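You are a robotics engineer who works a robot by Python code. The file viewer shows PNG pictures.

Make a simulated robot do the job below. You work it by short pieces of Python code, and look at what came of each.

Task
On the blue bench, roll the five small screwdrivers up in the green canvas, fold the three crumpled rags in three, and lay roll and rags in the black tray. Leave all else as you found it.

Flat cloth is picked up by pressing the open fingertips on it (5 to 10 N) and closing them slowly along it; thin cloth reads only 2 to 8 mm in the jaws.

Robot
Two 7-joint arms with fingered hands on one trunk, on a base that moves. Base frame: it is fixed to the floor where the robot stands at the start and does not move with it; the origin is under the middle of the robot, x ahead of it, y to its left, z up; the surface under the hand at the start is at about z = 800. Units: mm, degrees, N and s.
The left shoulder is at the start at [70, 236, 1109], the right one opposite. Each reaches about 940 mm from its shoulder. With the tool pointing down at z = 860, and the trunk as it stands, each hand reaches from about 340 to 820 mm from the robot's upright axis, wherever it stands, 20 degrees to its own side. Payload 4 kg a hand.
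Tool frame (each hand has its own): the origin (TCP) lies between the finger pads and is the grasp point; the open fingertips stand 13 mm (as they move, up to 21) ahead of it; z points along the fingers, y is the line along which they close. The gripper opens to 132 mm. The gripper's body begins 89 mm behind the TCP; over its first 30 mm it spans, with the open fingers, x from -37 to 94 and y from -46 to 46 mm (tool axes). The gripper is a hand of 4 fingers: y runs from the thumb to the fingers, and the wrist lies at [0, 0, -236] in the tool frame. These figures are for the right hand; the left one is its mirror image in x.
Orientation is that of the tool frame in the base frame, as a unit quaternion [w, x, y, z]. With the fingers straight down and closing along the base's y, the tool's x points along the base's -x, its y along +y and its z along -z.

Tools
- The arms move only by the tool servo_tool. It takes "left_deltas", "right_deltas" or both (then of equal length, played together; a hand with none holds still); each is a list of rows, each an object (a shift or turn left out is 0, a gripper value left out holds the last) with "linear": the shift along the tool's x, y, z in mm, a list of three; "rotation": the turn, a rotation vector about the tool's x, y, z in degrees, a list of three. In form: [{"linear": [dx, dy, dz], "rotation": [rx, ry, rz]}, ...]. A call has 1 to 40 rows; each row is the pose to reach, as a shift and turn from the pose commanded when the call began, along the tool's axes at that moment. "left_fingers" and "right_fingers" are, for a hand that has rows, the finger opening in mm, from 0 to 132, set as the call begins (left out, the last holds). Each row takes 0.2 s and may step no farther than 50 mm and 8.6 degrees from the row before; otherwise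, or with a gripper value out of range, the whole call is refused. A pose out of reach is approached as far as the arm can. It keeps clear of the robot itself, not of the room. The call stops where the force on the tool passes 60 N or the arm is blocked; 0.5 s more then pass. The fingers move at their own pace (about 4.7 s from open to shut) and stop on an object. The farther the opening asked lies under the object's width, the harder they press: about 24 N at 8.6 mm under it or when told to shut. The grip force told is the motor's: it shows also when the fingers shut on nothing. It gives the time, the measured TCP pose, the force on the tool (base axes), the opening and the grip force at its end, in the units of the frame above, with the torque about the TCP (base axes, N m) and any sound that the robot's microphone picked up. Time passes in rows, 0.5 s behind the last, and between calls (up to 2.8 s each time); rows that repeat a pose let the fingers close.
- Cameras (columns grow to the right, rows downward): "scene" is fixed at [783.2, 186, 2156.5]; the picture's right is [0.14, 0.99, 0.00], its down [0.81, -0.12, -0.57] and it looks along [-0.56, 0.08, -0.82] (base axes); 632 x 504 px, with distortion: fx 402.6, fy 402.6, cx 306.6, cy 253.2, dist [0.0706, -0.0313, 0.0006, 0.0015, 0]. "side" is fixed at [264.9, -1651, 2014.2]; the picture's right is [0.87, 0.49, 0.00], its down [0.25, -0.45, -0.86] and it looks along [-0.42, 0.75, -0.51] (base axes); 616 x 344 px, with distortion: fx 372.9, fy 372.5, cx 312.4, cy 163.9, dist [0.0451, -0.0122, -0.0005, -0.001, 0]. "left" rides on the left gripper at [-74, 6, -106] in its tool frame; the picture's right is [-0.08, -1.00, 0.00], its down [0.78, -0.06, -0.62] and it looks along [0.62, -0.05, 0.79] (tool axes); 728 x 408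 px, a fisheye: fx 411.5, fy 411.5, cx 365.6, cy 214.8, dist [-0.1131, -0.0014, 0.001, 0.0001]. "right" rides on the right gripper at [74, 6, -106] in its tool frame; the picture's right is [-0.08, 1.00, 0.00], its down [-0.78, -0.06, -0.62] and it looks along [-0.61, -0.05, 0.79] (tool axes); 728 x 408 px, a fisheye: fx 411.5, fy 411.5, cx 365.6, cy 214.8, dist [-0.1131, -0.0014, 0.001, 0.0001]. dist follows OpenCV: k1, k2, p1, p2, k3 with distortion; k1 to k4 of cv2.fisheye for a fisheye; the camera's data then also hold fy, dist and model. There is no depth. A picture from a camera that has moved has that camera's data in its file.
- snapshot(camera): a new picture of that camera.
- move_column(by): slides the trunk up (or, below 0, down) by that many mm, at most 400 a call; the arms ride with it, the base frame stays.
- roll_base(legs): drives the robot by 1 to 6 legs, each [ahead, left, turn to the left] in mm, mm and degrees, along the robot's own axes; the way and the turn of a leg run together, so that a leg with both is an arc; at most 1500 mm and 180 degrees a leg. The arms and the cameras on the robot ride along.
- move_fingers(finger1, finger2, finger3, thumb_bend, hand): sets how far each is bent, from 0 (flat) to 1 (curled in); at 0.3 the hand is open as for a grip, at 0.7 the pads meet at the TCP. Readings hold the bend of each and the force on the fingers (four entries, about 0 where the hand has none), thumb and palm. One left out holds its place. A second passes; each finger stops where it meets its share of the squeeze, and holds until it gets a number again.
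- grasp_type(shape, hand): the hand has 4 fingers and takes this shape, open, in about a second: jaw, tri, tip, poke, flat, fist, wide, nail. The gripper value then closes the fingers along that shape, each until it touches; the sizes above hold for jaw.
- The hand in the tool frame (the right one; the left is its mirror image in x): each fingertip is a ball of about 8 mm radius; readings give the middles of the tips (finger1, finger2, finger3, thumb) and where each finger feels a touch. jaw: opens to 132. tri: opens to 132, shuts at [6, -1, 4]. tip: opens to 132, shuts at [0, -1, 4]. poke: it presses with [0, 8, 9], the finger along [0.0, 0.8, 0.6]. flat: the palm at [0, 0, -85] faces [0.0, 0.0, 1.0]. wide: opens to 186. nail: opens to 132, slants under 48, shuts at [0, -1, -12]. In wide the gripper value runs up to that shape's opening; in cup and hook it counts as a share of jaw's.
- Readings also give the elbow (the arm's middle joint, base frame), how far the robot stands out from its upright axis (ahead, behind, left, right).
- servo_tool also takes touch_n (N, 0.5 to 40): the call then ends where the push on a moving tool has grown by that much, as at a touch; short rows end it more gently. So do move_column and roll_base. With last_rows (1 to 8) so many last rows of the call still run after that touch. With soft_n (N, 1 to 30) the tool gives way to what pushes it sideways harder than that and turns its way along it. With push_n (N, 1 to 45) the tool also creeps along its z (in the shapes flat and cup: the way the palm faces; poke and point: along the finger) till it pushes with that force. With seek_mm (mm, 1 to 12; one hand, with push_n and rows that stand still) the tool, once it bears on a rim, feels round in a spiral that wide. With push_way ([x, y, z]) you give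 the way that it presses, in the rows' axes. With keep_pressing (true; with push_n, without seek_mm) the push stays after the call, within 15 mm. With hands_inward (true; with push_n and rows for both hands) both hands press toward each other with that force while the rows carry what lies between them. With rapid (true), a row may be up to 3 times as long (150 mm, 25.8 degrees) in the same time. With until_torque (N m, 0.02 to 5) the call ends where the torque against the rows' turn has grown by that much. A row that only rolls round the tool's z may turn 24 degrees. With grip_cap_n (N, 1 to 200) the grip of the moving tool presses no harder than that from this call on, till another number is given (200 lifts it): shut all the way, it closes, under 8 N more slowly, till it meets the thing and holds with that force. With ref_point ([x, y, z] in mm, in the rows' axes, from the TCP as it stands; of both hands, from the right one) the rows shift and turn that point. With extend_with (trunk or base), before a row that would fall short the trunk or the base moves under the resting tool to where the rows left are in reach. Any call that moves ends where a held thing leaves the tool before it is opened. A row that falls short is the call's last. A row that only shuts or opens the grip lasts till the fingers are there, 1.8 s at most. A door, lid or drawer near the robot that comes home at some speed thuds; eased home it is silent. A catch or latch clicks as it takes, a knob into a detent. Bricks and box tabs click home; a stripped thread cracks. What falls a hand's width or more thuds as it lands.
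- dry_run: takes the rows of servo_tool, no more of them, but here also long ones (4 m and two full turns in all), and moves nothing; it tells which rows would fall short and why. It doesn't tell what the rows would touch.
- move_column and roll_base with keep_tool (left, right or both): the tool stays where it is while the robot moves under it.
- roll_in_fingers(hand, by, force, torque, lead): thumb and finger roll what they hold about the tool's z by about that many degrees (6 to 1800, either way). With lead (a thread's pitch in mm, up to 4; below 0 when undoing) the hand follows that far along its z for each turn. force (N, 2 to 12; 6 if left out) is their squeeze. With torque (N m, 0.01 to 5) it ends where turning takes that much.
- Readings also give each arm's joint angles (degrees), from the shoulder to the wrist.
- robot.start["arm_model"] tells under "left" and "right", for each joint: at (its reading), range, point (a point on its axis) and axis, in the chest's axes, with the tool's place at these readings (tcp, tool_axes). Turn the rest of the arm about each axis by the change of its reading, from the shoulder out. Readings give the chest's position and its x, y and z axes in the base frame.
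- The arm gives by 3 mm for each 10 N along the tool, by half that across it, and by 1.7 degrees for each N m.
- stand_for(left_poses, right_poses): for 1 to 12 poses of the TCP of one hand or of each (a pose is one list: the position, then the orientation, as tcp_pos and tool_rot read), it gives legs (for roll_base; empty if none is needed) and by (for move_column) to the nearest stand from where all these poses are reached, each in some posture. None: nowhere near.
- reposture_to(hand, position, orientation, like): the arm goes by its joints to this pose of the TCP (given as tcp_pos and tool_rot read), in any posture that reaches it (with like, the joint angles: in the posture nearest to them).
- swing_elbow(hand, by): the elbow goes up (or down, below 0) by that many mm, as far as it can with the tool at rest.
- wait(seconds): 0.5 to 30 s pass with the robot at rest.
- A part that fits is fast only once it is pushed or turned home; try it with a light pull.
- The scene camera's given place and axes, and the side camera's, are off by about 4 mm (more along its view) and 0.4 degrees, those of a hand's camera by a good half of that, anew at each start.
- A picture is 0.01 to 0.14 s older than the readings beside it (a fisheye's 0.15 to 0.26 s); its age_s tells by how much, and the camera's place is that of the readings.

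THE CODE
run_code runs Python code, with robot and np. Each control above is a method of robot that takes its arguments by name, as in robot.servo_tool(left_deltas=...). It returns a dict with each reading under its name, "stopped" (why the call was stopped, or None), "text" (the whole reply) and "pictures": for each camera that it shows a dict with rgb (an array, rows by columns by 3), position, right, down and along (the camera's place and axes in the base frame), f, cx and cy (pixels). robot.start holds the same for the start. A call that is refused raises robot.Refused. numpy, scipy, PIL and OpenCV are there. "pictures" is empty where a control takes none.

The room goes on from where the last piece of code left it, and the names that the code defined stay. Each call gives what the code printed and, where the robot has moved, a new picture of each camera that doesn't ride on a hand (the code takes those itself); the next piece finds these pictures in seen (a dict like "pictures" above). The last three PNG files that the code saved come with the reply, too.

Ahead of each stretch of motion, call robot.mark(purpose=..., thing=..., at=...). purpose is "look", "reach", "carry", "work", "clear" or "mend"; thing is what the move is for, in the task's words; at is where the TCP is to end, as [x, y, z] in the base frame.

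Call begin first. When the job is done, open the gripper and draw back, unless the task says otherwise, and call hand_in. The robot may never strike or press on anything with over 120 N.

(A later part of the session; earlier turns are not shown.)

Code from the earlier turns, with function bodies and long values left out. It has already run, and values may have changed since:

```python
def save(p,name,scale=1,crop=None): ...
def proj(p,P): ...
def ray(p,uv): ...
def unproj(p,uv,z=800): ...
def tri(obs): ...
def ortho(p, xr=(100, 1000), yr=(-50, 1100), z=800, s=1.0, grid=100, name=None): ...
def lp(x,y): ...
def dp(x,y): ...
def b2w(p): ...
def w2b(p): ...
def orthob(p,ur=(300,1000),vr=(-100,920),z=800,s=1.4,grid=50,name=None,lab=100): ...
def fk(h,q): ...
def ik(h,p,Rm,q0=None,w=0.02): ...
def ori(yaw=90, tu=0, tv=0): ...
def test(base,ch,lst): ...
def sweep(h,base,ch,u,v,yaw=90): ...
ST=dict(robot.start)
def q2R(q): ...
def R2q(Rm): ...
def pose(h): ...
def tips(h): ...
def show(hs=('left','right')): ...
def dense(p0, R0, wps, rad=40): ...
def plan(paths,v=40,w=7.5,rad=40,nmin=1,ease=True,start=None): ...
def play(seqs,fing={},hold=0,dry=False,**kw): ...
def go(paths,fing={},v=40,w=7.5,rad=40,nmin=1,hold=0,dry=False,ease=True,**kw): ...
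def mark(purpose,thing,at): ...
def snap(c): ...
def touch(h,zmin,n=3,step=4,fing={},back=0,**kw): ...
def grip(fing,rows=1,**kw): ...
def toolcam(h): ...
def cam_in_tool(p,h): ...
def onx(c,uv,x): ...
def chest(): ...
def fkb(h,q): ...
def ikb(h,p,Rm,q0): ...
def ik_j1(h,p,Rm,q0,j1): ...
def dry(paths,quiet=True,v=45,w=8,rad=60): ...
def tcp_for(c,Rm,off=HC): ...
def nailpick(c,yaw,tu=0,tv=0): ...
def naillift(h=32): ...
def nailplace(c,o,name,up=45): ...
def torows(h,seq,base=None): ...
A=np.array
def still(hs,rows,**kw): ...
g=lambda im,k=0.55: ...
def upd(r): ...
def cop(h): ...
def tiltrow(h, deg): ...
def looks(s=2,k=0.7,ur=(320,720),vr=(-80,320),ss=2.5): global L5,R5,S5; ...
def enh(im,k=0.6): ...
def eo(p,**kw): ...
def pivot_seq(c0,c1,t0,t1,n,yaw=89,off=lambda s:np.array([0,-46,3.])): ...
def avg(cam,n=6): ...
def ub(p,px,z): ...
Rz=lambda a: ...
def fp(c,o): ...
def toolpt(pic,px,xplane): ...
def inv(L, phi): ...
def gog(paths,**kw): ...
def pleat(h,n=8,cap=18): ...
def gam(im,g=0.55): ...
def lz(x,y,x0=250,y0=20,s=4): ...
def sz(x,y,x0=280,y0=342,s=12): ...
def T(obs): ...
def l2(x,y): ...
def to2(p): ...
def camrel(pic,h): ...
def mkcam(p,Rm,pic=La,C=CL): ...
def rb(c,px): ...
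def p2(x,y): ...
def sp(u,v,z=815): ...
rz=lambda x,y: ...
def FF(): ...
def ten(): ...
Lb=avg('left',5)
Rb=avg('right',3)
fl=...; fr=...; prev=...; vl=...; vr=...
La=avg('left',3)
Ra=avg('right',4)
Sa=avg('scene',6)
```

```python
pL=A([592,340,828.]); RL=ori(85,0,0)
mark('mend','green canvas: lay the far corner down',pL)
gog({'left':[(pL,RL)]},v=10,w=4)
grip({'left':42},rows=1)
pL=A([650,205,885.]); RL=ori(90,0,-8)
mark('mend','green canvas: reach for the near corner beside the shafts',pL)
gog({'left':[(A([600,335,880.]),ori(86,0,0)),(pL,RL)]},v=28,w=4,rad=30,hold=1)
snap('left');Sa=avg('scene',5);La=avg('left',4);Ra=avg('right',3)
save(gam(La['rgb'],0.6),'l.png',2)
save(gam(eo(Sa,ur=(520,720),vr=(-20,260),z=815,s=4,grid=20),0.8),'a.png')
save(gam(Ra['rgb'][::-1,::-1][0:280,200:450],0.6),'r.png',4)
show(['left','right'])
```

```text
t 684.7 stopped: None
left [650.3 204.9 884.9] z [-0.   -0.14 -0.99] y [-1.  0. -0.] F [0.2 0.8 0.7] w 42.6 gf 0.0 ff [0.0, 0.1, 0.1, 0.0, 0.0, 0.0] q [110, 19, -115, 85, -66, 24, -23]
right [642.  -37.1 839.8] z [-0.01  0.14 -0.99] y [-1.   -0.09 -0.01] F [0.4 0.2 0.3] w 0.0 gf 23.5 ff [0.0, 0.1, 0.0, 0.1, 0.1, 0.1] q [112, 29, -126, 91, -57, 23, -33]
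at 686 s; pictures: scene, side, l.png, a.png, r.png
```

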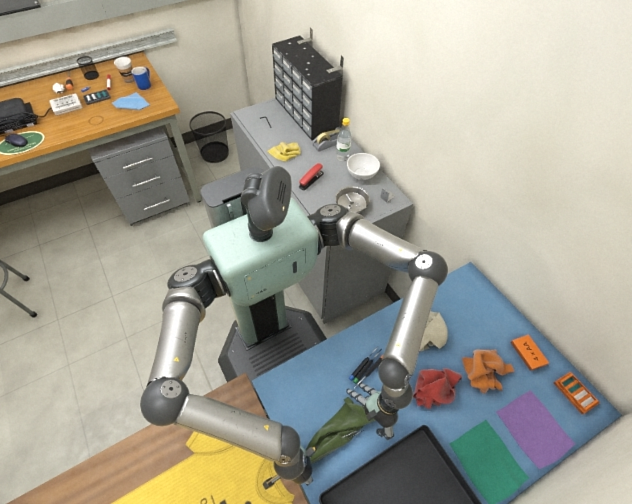

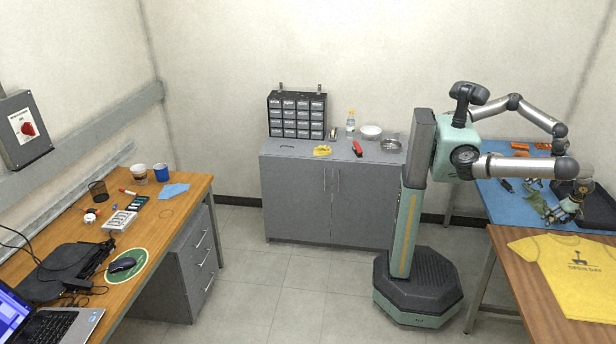

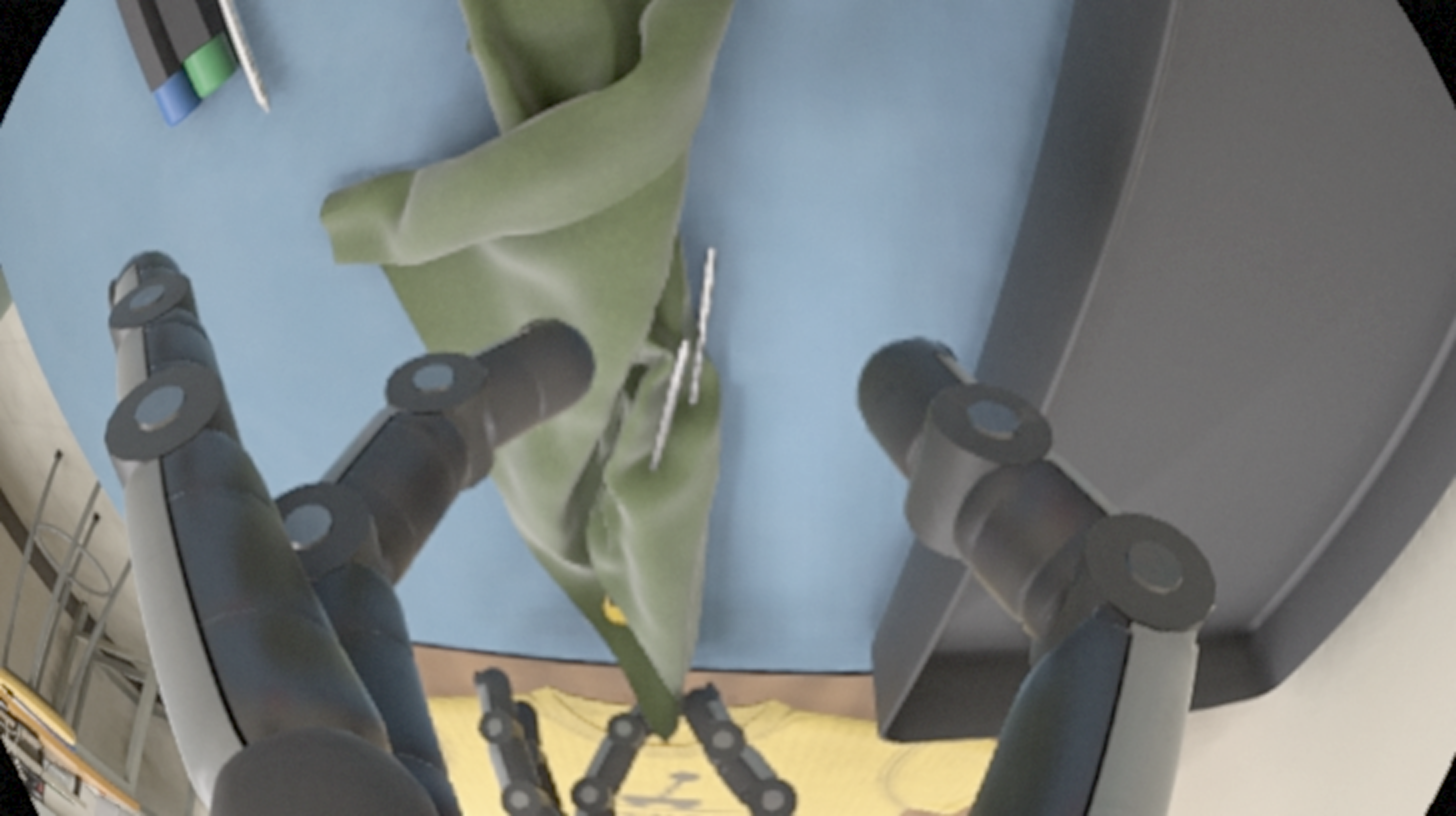

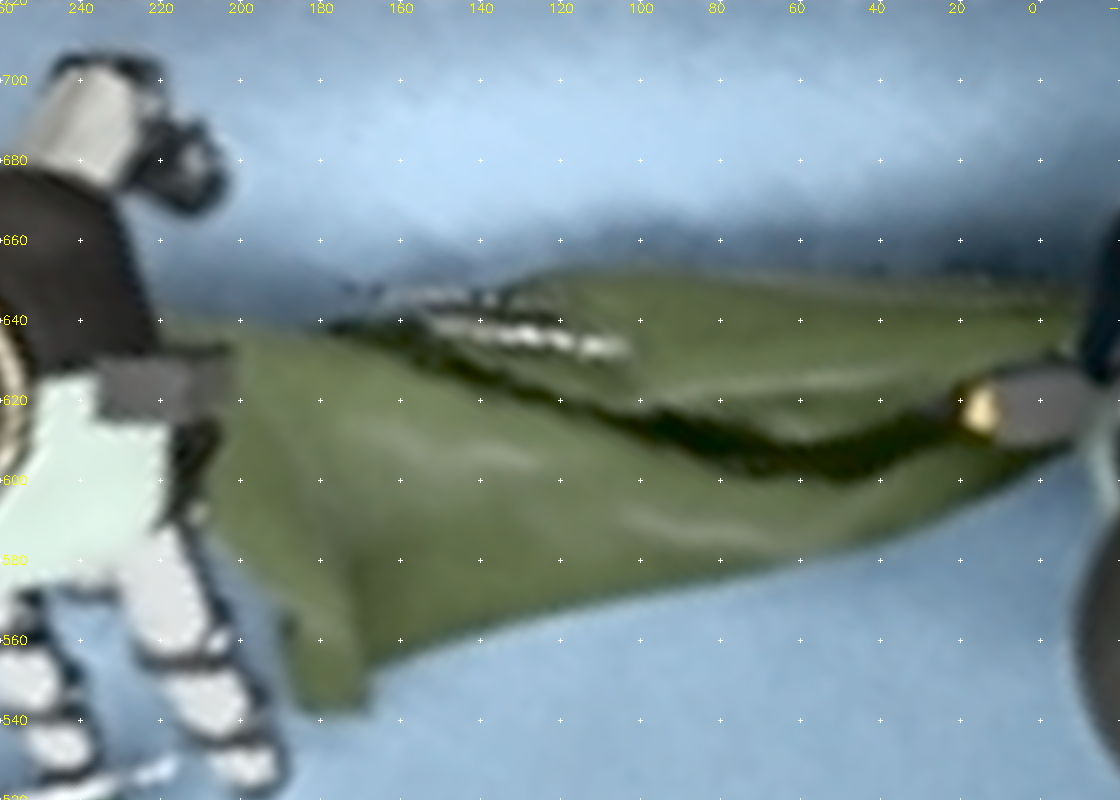

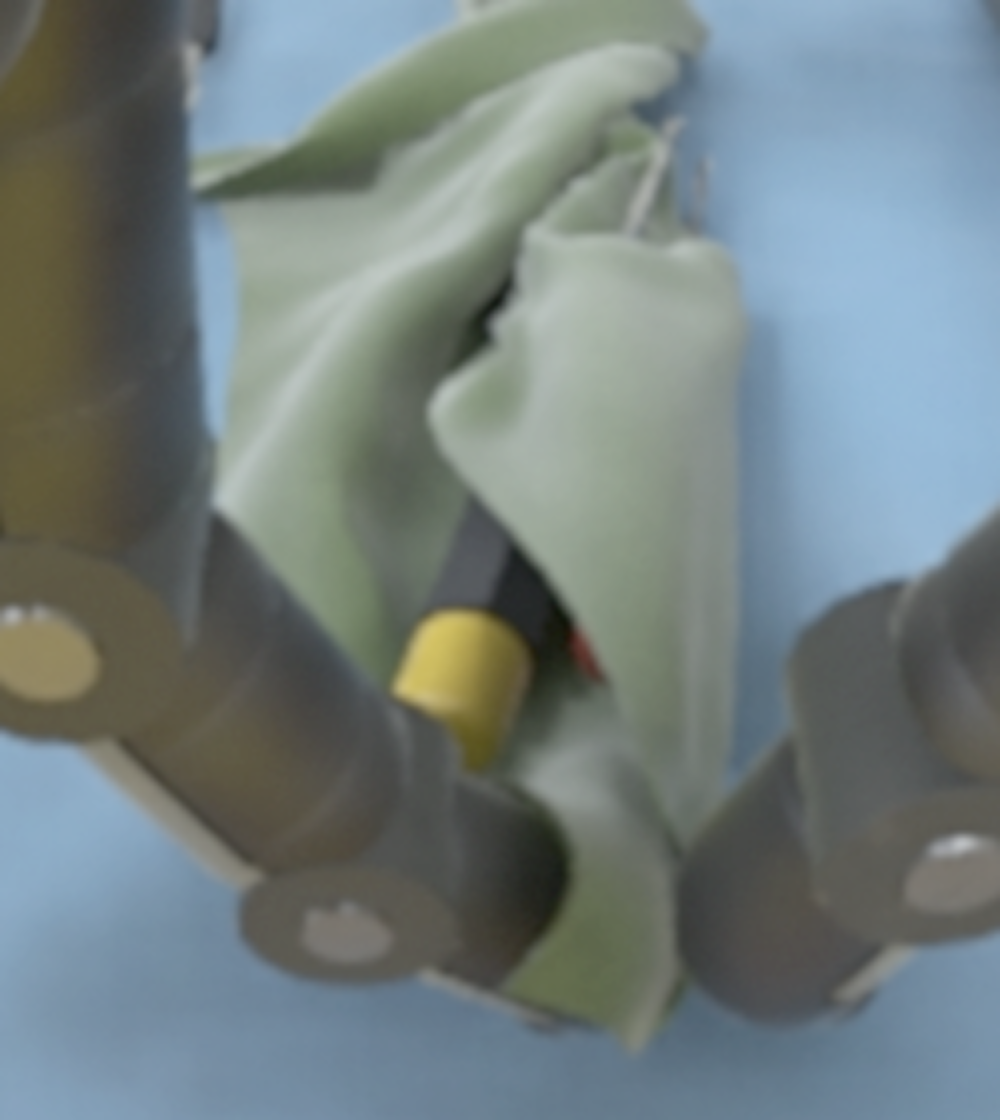

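```python
for px in [(322,212),(335,262),(412,172),(400,262),(370,220)]:
    print(px,[np.round(ub(La,p2(*px),z)).tolist() for z in (803,812,822)])
print(T([(La,p2(335,262)),(Sa,sp(543,168))]),T([(La,p2(324,208)),(Sa,sp(543,184))]))
tg=A([558,181,822.]); RL=ori(195,0,0)
print(dry({'left':[(A([560,183,865.]),RL),(tg,RL)]}))
```

```text
(322, 212) [[537.0, 187.0, 803.0], [542.0, 193.0, 812.0], [548.0, 199.0, 822.0]]
(335, 262) [[537.0, 170.0, 803.0], [543.0, 176.0, 812.0], [549.0, 183.0, 822.0]]
(412, 172) [[567.0, 198.0, 803.0], [571.0, 203.0, 812.0], [576.0, 208.0, 822.0]]
(400, 262) [[559.0, 170.0, 803.0], [564.0, 176.0, 812.0], [568.0, 183.0, 822.0]]
(370, 220) [[552.0, 184.0, 803.0], [557.0, 189.0, 812.0], [562.0, 196.0, 822.0]]
(array([539.8, 170.8, 804.7]), ([array([2.1, 0.4]), array([-0. , -0.4])],)) (array([539. , 187.7, 802.4]), ([array([2.8, 0.6]), array([-0. , -0.6])],))
(15, 'every row is in reach')
at 689 s; pictures: scene, side
```

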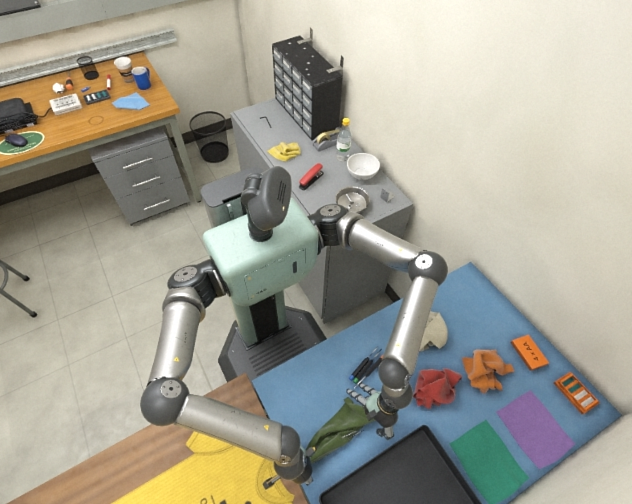

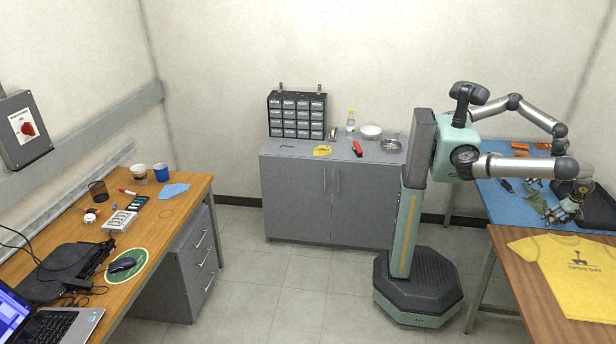

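```python
tg=A([555,184,819.]); RL=ori(190,0,0)
mark('mend','green canvas: pinch the second corner of its long edge',tg)
gog({'left':[(A([557,185,862.]),ori(186,0,0)),(tg,RL)]},fing={'left':34},v=16,w=7.5,rad=20)
snap('left');Lb=avg('left',2)
pleat('left',5,24)
snap('left');La=avg('left',2)
save(np.vstack([gam(Lb['rgb'],0.6)[40:310,180:560],gam(La['rgb'],0.6)[40:310,180:560]]),'l.png',3)
```

```text
cop [-14. -10.] F [-0.6, 0.3, 5.4]
t 697.4 stopped: None
left [554.4 183.4 813.7] z [-0. -0. -1.] y [ 0.18 -0.98  0.  ] F [0.5 1.3 4.3] w 5.3 gf 23.8 ff [0.0, 0.0, 0.0, 0.0, 0.1, 0.0] q [106, 16, -115, 102, -67, 11, 95]
at 698 s; pictures: scene, side, l.png
```

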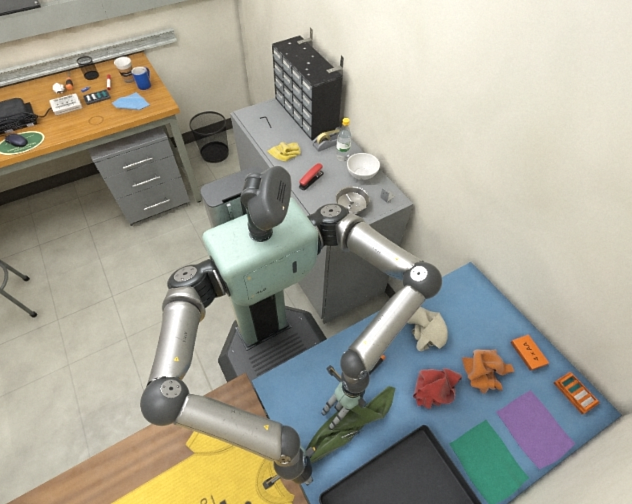

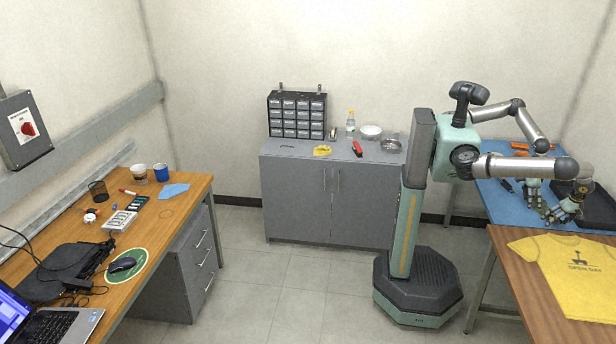

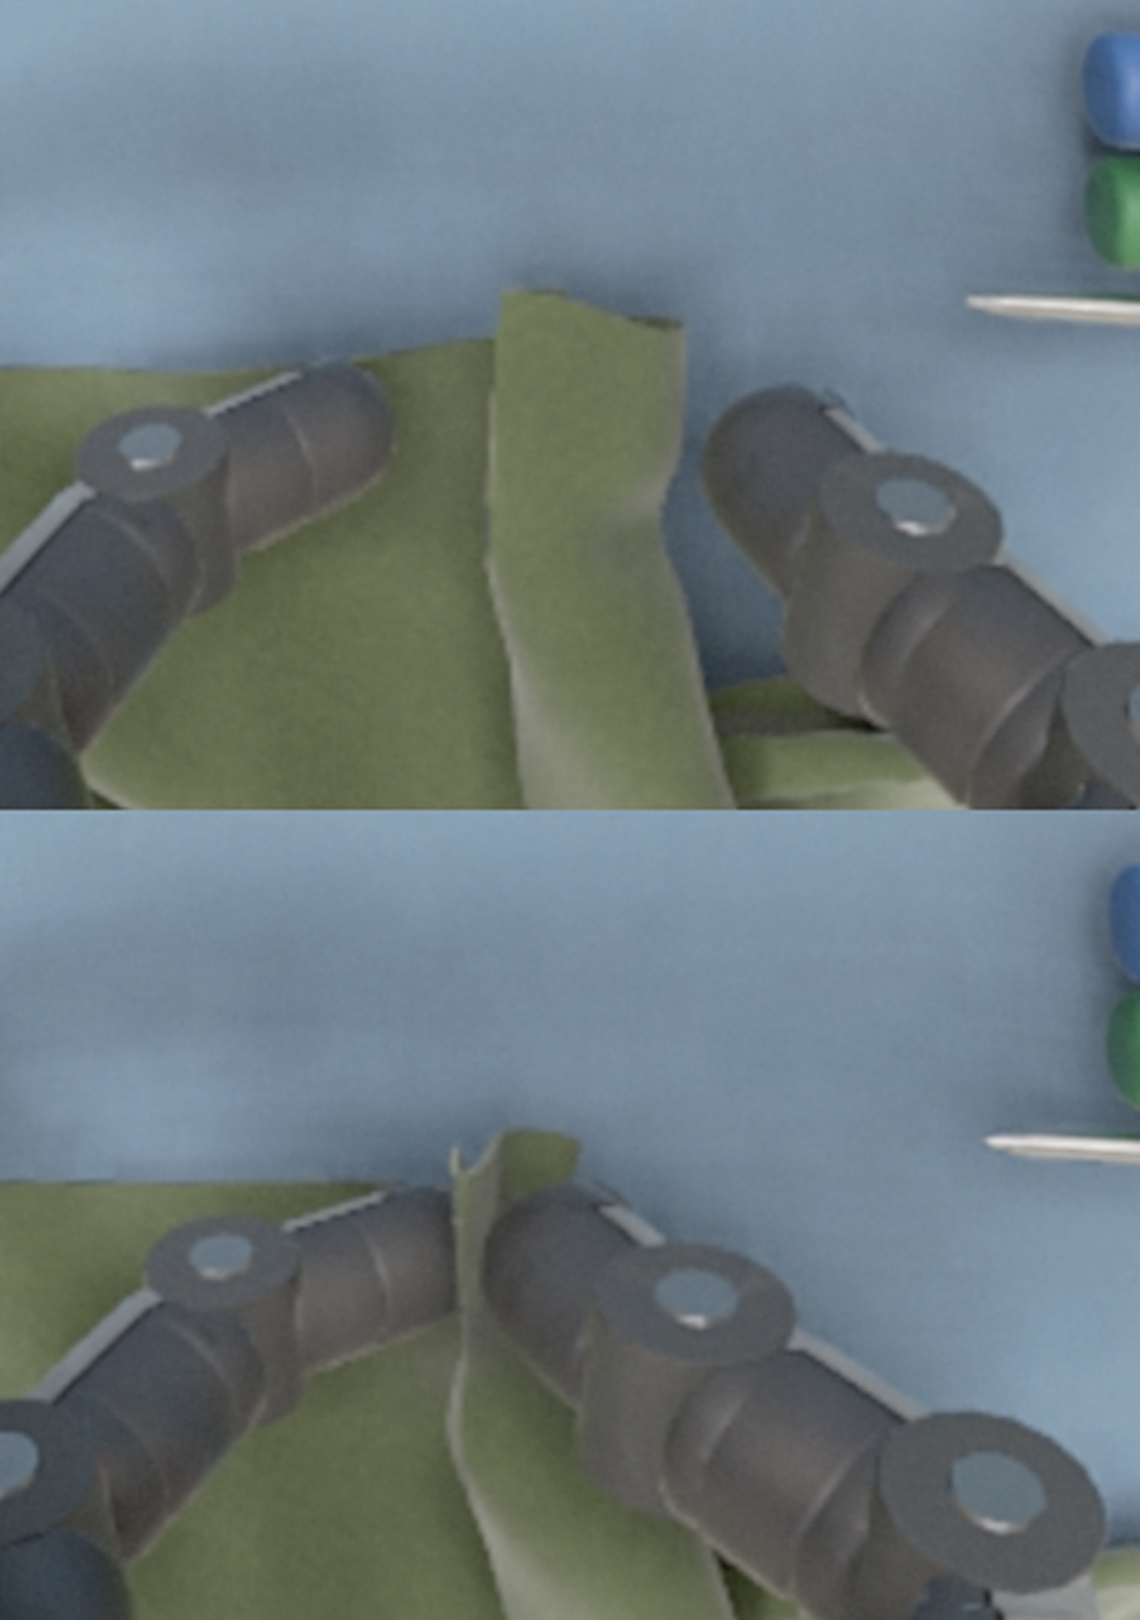

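```python
pL=A([655,265,965.]); RL=ori(135,0,-8); pR=A([545,45,945.]); RR=ori(65,0,8)
mark('mend','green canvas: lift it by its long edge',pL)
paths={'left':[(A([560,190,870.]),ori(185,0,0)),(A([615,235,930.]),ori(160,0,-4)),(pL,RL)],'right':[(A([630,-25,860.]),ori(93,0,8)),(A([585,5,905.]),ori(80,0,8)),(pR,RR)]}
print(dry(paths))
gog(paths,v=11,w=4,rad=40,hold=2)
snap('left');Sa=avg('scene',4);La=avg('left',2);Ra=avg('right',2);Da=avg('side',3)
save(np.vstack([gam(La['rgb'],0.65),gam(Ra['rgb'],0.65)]),'lr.png',2)
save(gam(eo(Sa,ur=(420,740),vr=(-40,380),z=810,s=2.5,grid=20),0.8),'a.png')
p=proj(Da,b2w(A([600,150,880.])));x,y=np.round(A(p).ravel()[:2]).astype(int)
save(gam(Da['rgb'][y-35:y+35,x-40:x+40],0.7),'d.png',10)
show(['left','right'])
```

```text
(8, 'every row is in reach')
t 703.1 stopped: None
left [655.3 265.7 962.7] z [ 0.   -0.14 -0.99] y [-0.71 -0.7   0.09] F [-0.1  0.3 -0.3] w 5.3 gf 24.4 ff [0.0, 0.0, 0.0, 0.0, 0.0, 0.0] q [124, 23, -124, 87, -65, 35, 18]
right [545.4  46.1 944.3] z [ 0.    0.13 -0.99] y [-0.91  0.42  0.05] F [0.2 0.  0.1] w 0.0 gf 24.0 ff [0.1, 0.1, 0.0, 0.0, 0.0, 0.0] q [120, 30, -109, 111, -69, 24, 18]
at 704 s; pictures: scene, side, lr.png, a.png, d.png
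```

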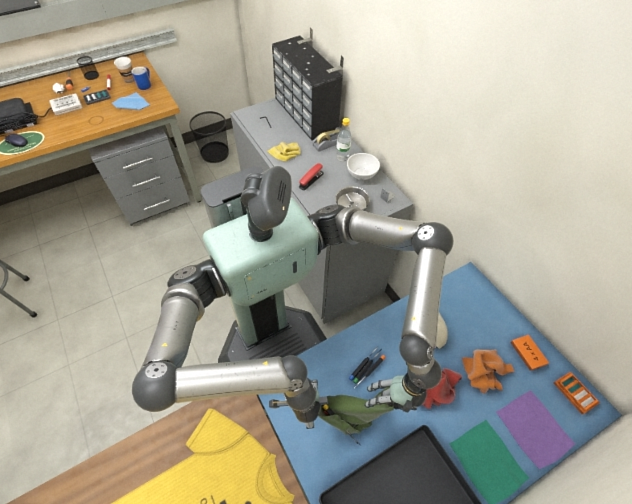

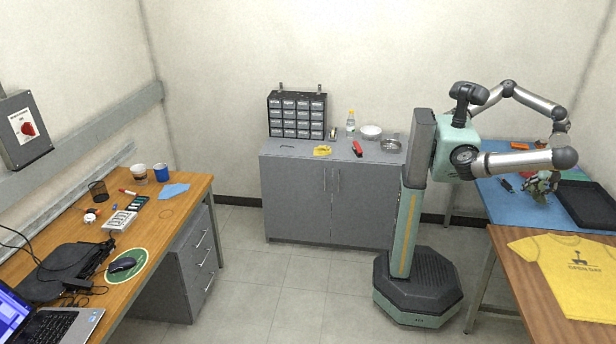

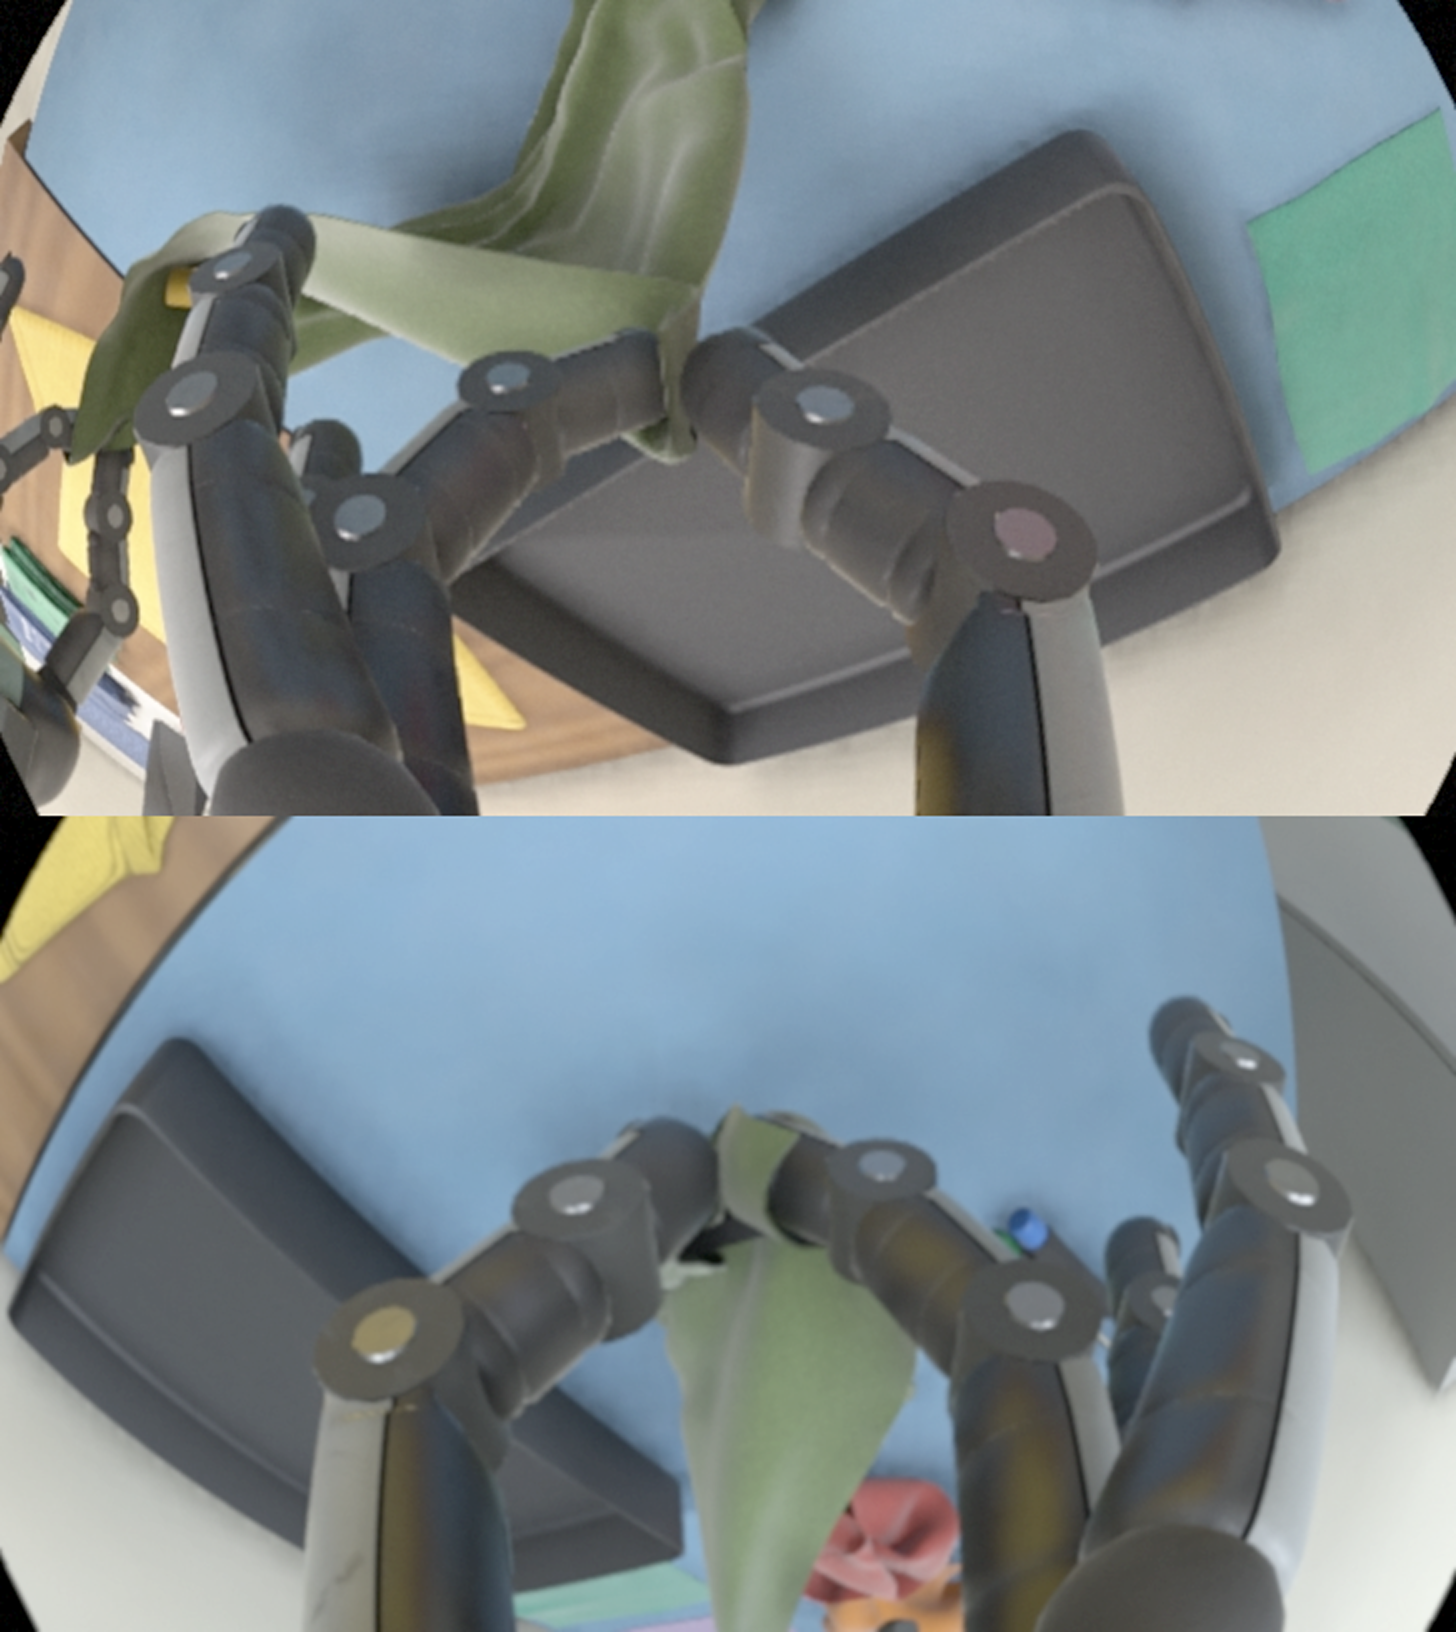

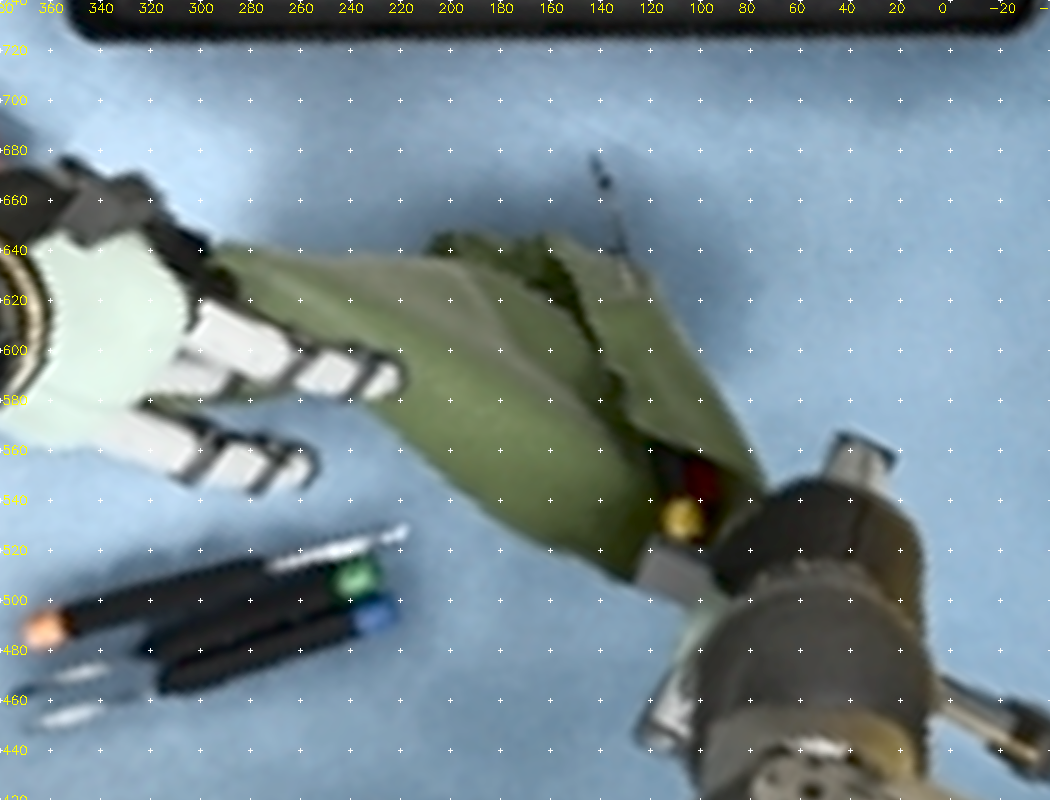

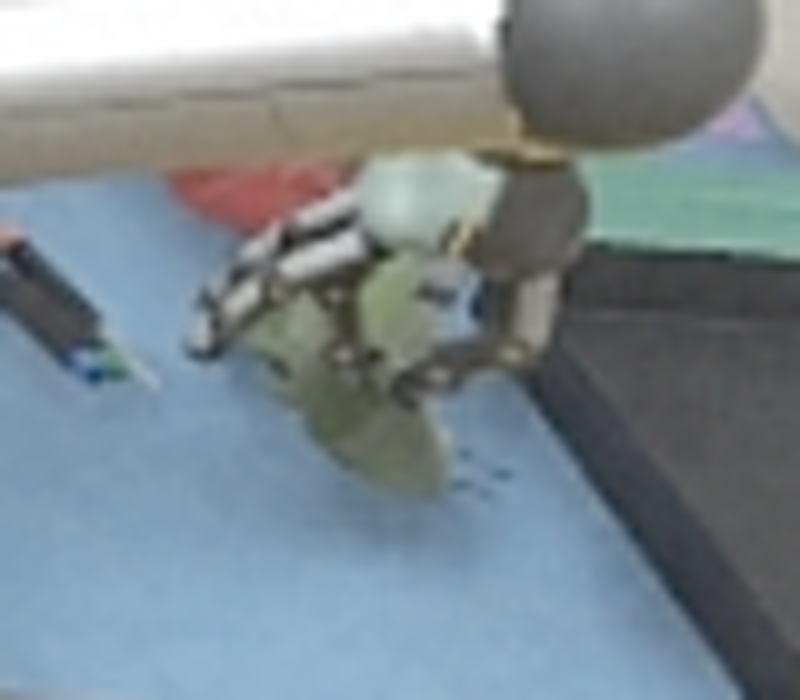

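```python
pL=A([672,250,1085.]); RL=ori(112,6,-14); pR=A([460,62,1085.]); RR=ori(45,-5,8)
mark('mend','green canvas: lift it until it hangs flat',pL)
paths={'left':[(pL,RL)],'right':[(pR,RR)]}
print(np.linalg.norm(pL-pR))
gog(paths,v=10,w=4,rad=40,hold=3)
print(ten())
snap('left');Sa=avg('scene',4);La=avg('left',2);Ra=avg('right',2);Da=avg('side',3)
save(np.vstack([gam(La['rgb'],0.65),gam(Ra['rgb'],0.65)]),'lr.png',2)
save(gam(eo(Sa,ur=(340,740),vr=(-40,420),z=810,s=2.2,grid=20),0.8),'a.png')
p=proj(Da,b2w(A([560,150,950.])));x,y=np.round(A(p).ravel()[:2]).astype(int)
save(gam(Da['rgb'][y-40:y+40,x-45:x+45],0.7),'d.png',10)
show(['left','right'])
```

```text
283.3513719747974
(array([0.7, 0.8, 0. ]), array([ 0.3, -0.1, -0.1]))
t 708.8 stopped: None
left [ 672.2  250.1 1085.4] z [ 0.1  -0.24 -0.97] y [-0.92 -0.39 -0.  ] F [0.6 1.  0. ] w 5.3 gf 23.4 ff [0.0, 0.1, 0.0, 0.0, 0.0, 0.1] q [135, 23, -123, 82, -64, 44, -4]
right [ 460.6   61.6 1086. ] z [-0.09  0.14 -0.99] y [-0.71  0.69  0.16] F [ 0.3 -0.1  0. ] w 0.0 gf 24.3 ff [0.0, 0.0, 0.0, 0.0, 0.0, 0.0] q [140, 30, -106, 116, -69, 48, 46]
at 710 s; pictures: scene, side, lr.png, a.png, d.png
```

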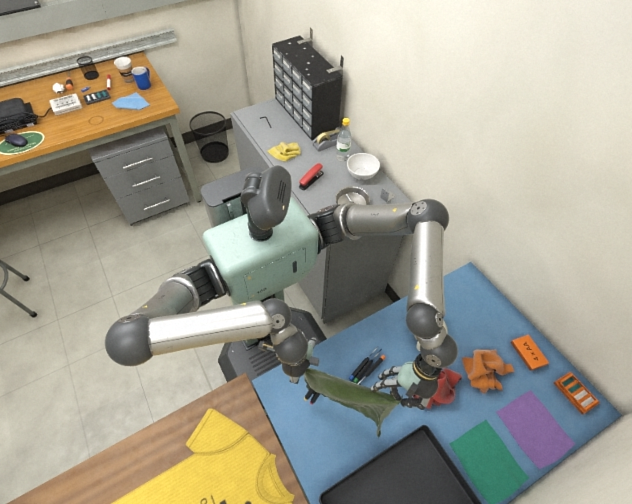

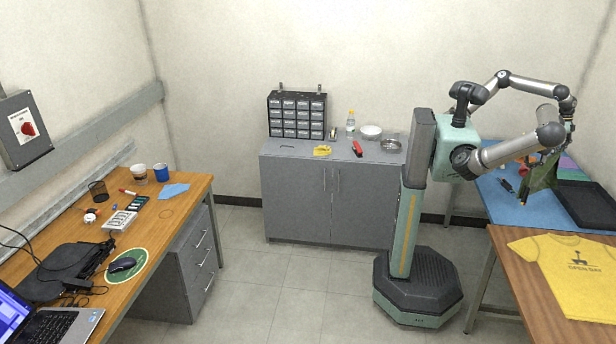

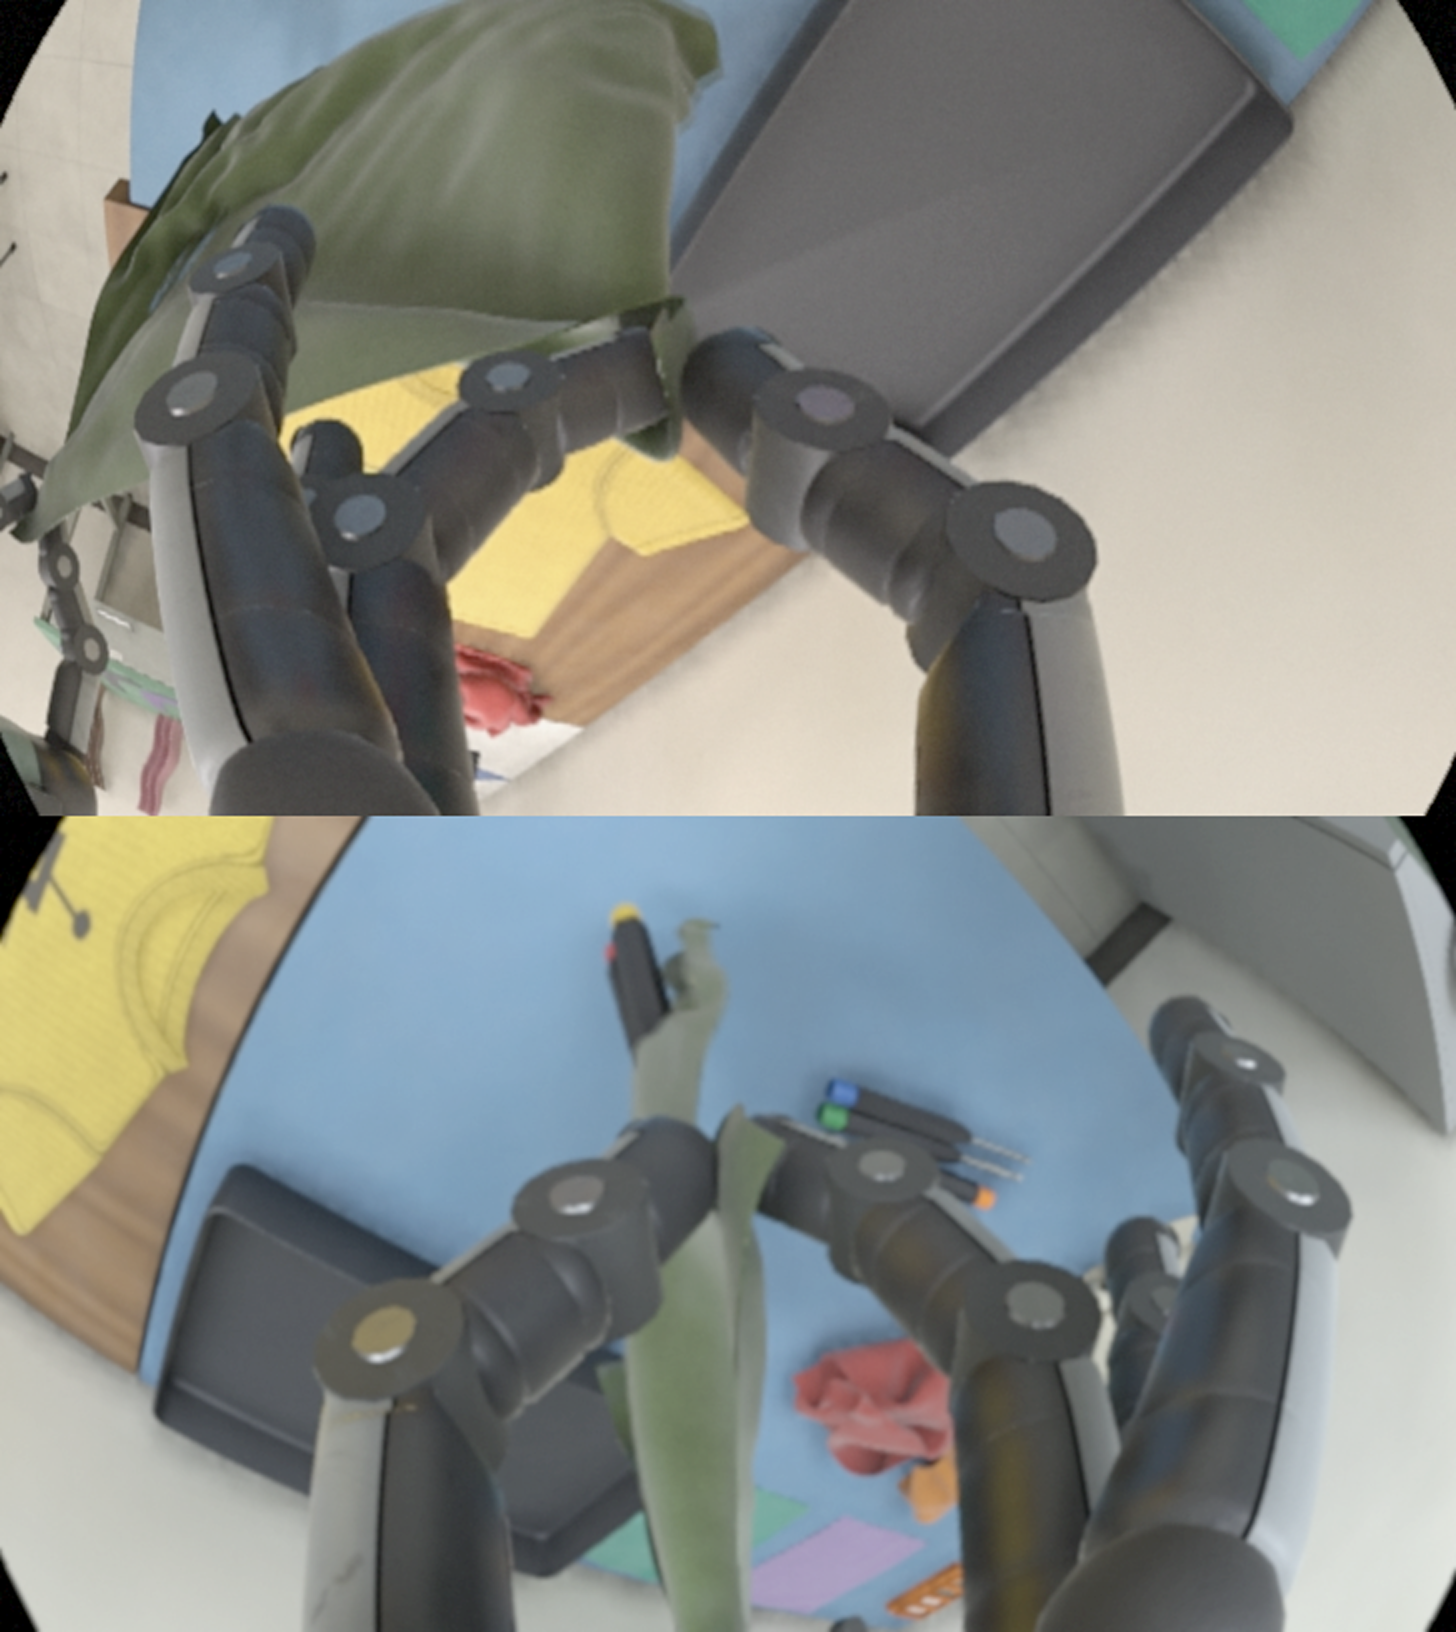

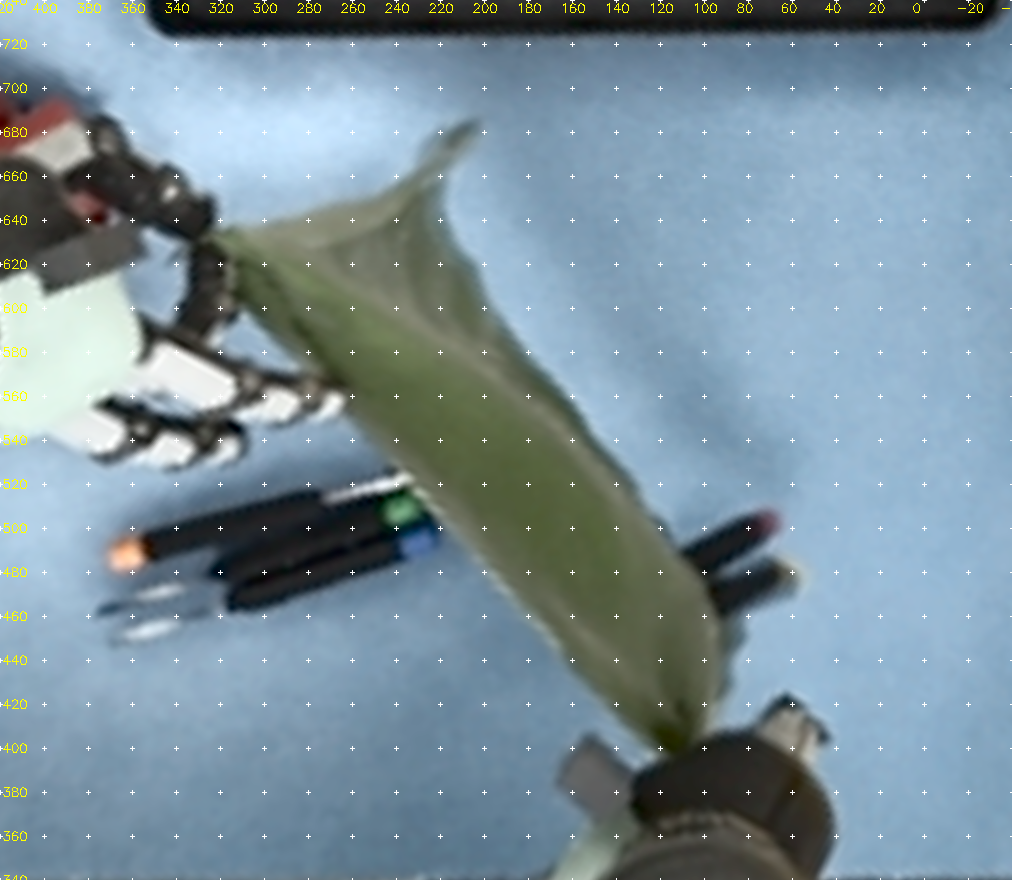

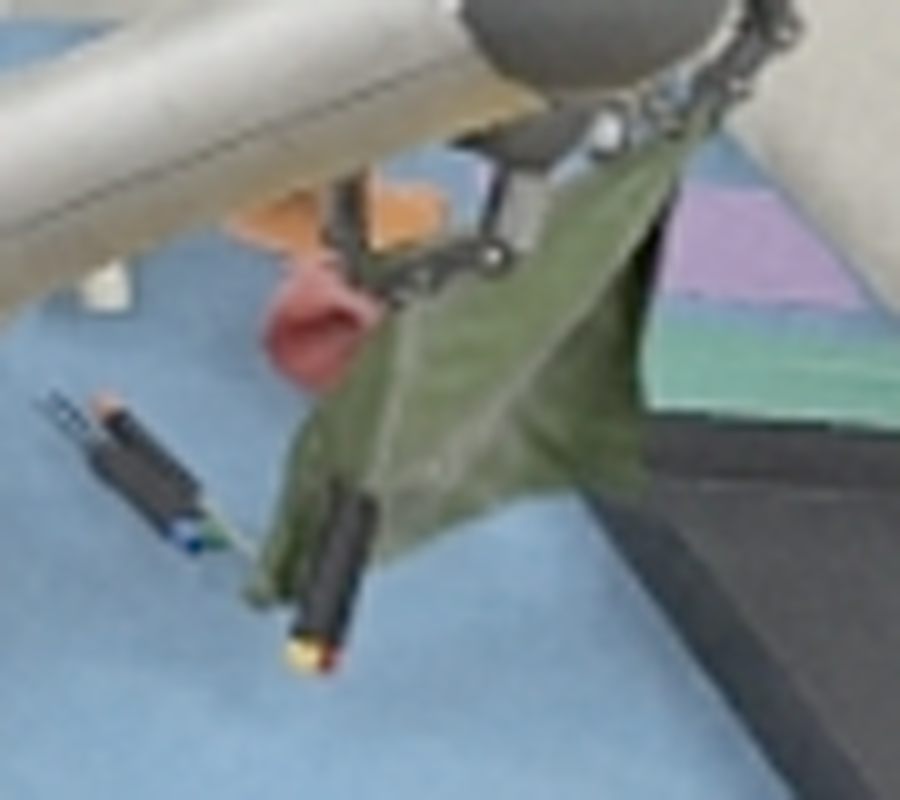

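```python
uC,uB=394,680
def laypts(v0,z0,v1,z1,n=4,bulge=14):
    out=[]
    for k in range(n+1):
        s=k/n; b=bulge*np.sin(np.pi*s)*0.707
        out.append((v0+(v1-v0)*s+b, z0+(z1-z0)*s+b))
    return out
pp=laypts(-50,1062,192,832)
pathL=[(A([uB,v,z]),ori(72,10,-28+12*k/4)) for k,(v,z) in enumerate(pp)]
pathR=[(A([uC,v,z]),ori(5,-18+12*k/4,-4)) for k,(v,z) in enumerate(pp)]
pathL=[(A([680,90,1085.]),ori(90,10,-22))]+pathL
pathR=[(A([415,-15,1085.]),ori(22,-14,2))]+pathR
print(dry({'left':pathL,'right':pathR}))
```

```text
(14, 'every row is in reach')
at 713 s; pictures: scene, side
```

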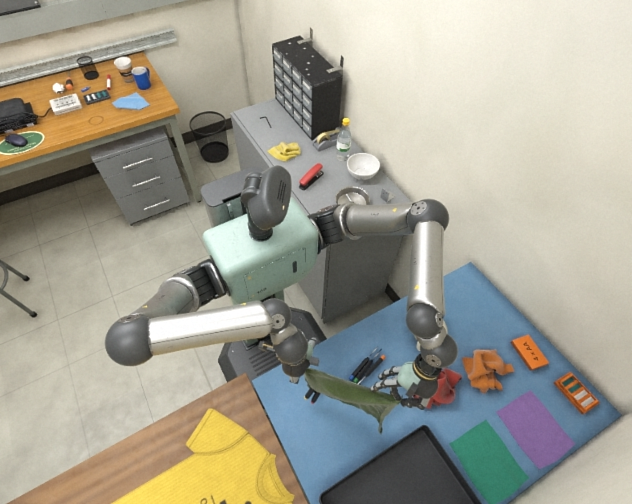

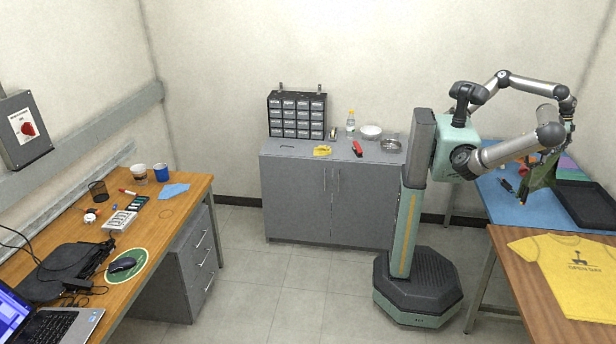

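```python
mark('mend','green canvas: spread it flat on the bench again',A([uB,192,832.]))
gog({'left':[(A([682,110,1082.]),ori(92,10,-22)),pathL[1]],'right':[(A([420,8,1082.]),ori(25,-12,2)),pathR[1]]},v=22,w=5,rad=60,hold=1)
gog({'left':pathL[2:],'right':pathR[2:]},v=15,w=4,rad=30,hold=1)
print(ten())
snap('left');Sa=avg('scene',4);La=avg('left',2);Ra=avg('right',2)
save(np.vstack([gam(La['rgb'],0.65),gam(Ra['rgb'],0.65)]),'lr.png',2)
save(gam(eo(Sa,ur=(330,740),vr=(-100,400),z=803,s=2.2,grid=20),0.8),'a.png')
show(['left','right'])
```

```text
(array([0.7, 0.8, 0. ]), array([ 0.3, -0.1, -0.1]))
t 723.3 stopped: None
left [679.5 194.2 833.9] z [ 0.17 -0.26 -0.95] y [-0.94  0.25 -0.23] F [-0.2 -1.3  4.1] w 5.3 gf 23.2 ff [2.9, 0.0, 0.0, 0.0, 0.0, 0.0] q [111, 22, -126, 91, -43, 15, -33]
right [395.2 192.6 832.2] z [-0.1  -0.07 -0.99] y [-0.09  0.99 -0.07] F [ 1.6 -0.1  0.6] w 0.0 gf 23.9 ff [0.0, 0.1, 0.0, 0.1, 0.1, 0.0] q [118, -7, -116, 112, -54, 22, 113]
at 723 s; pictures: scene, side, lr.png, a.png
```

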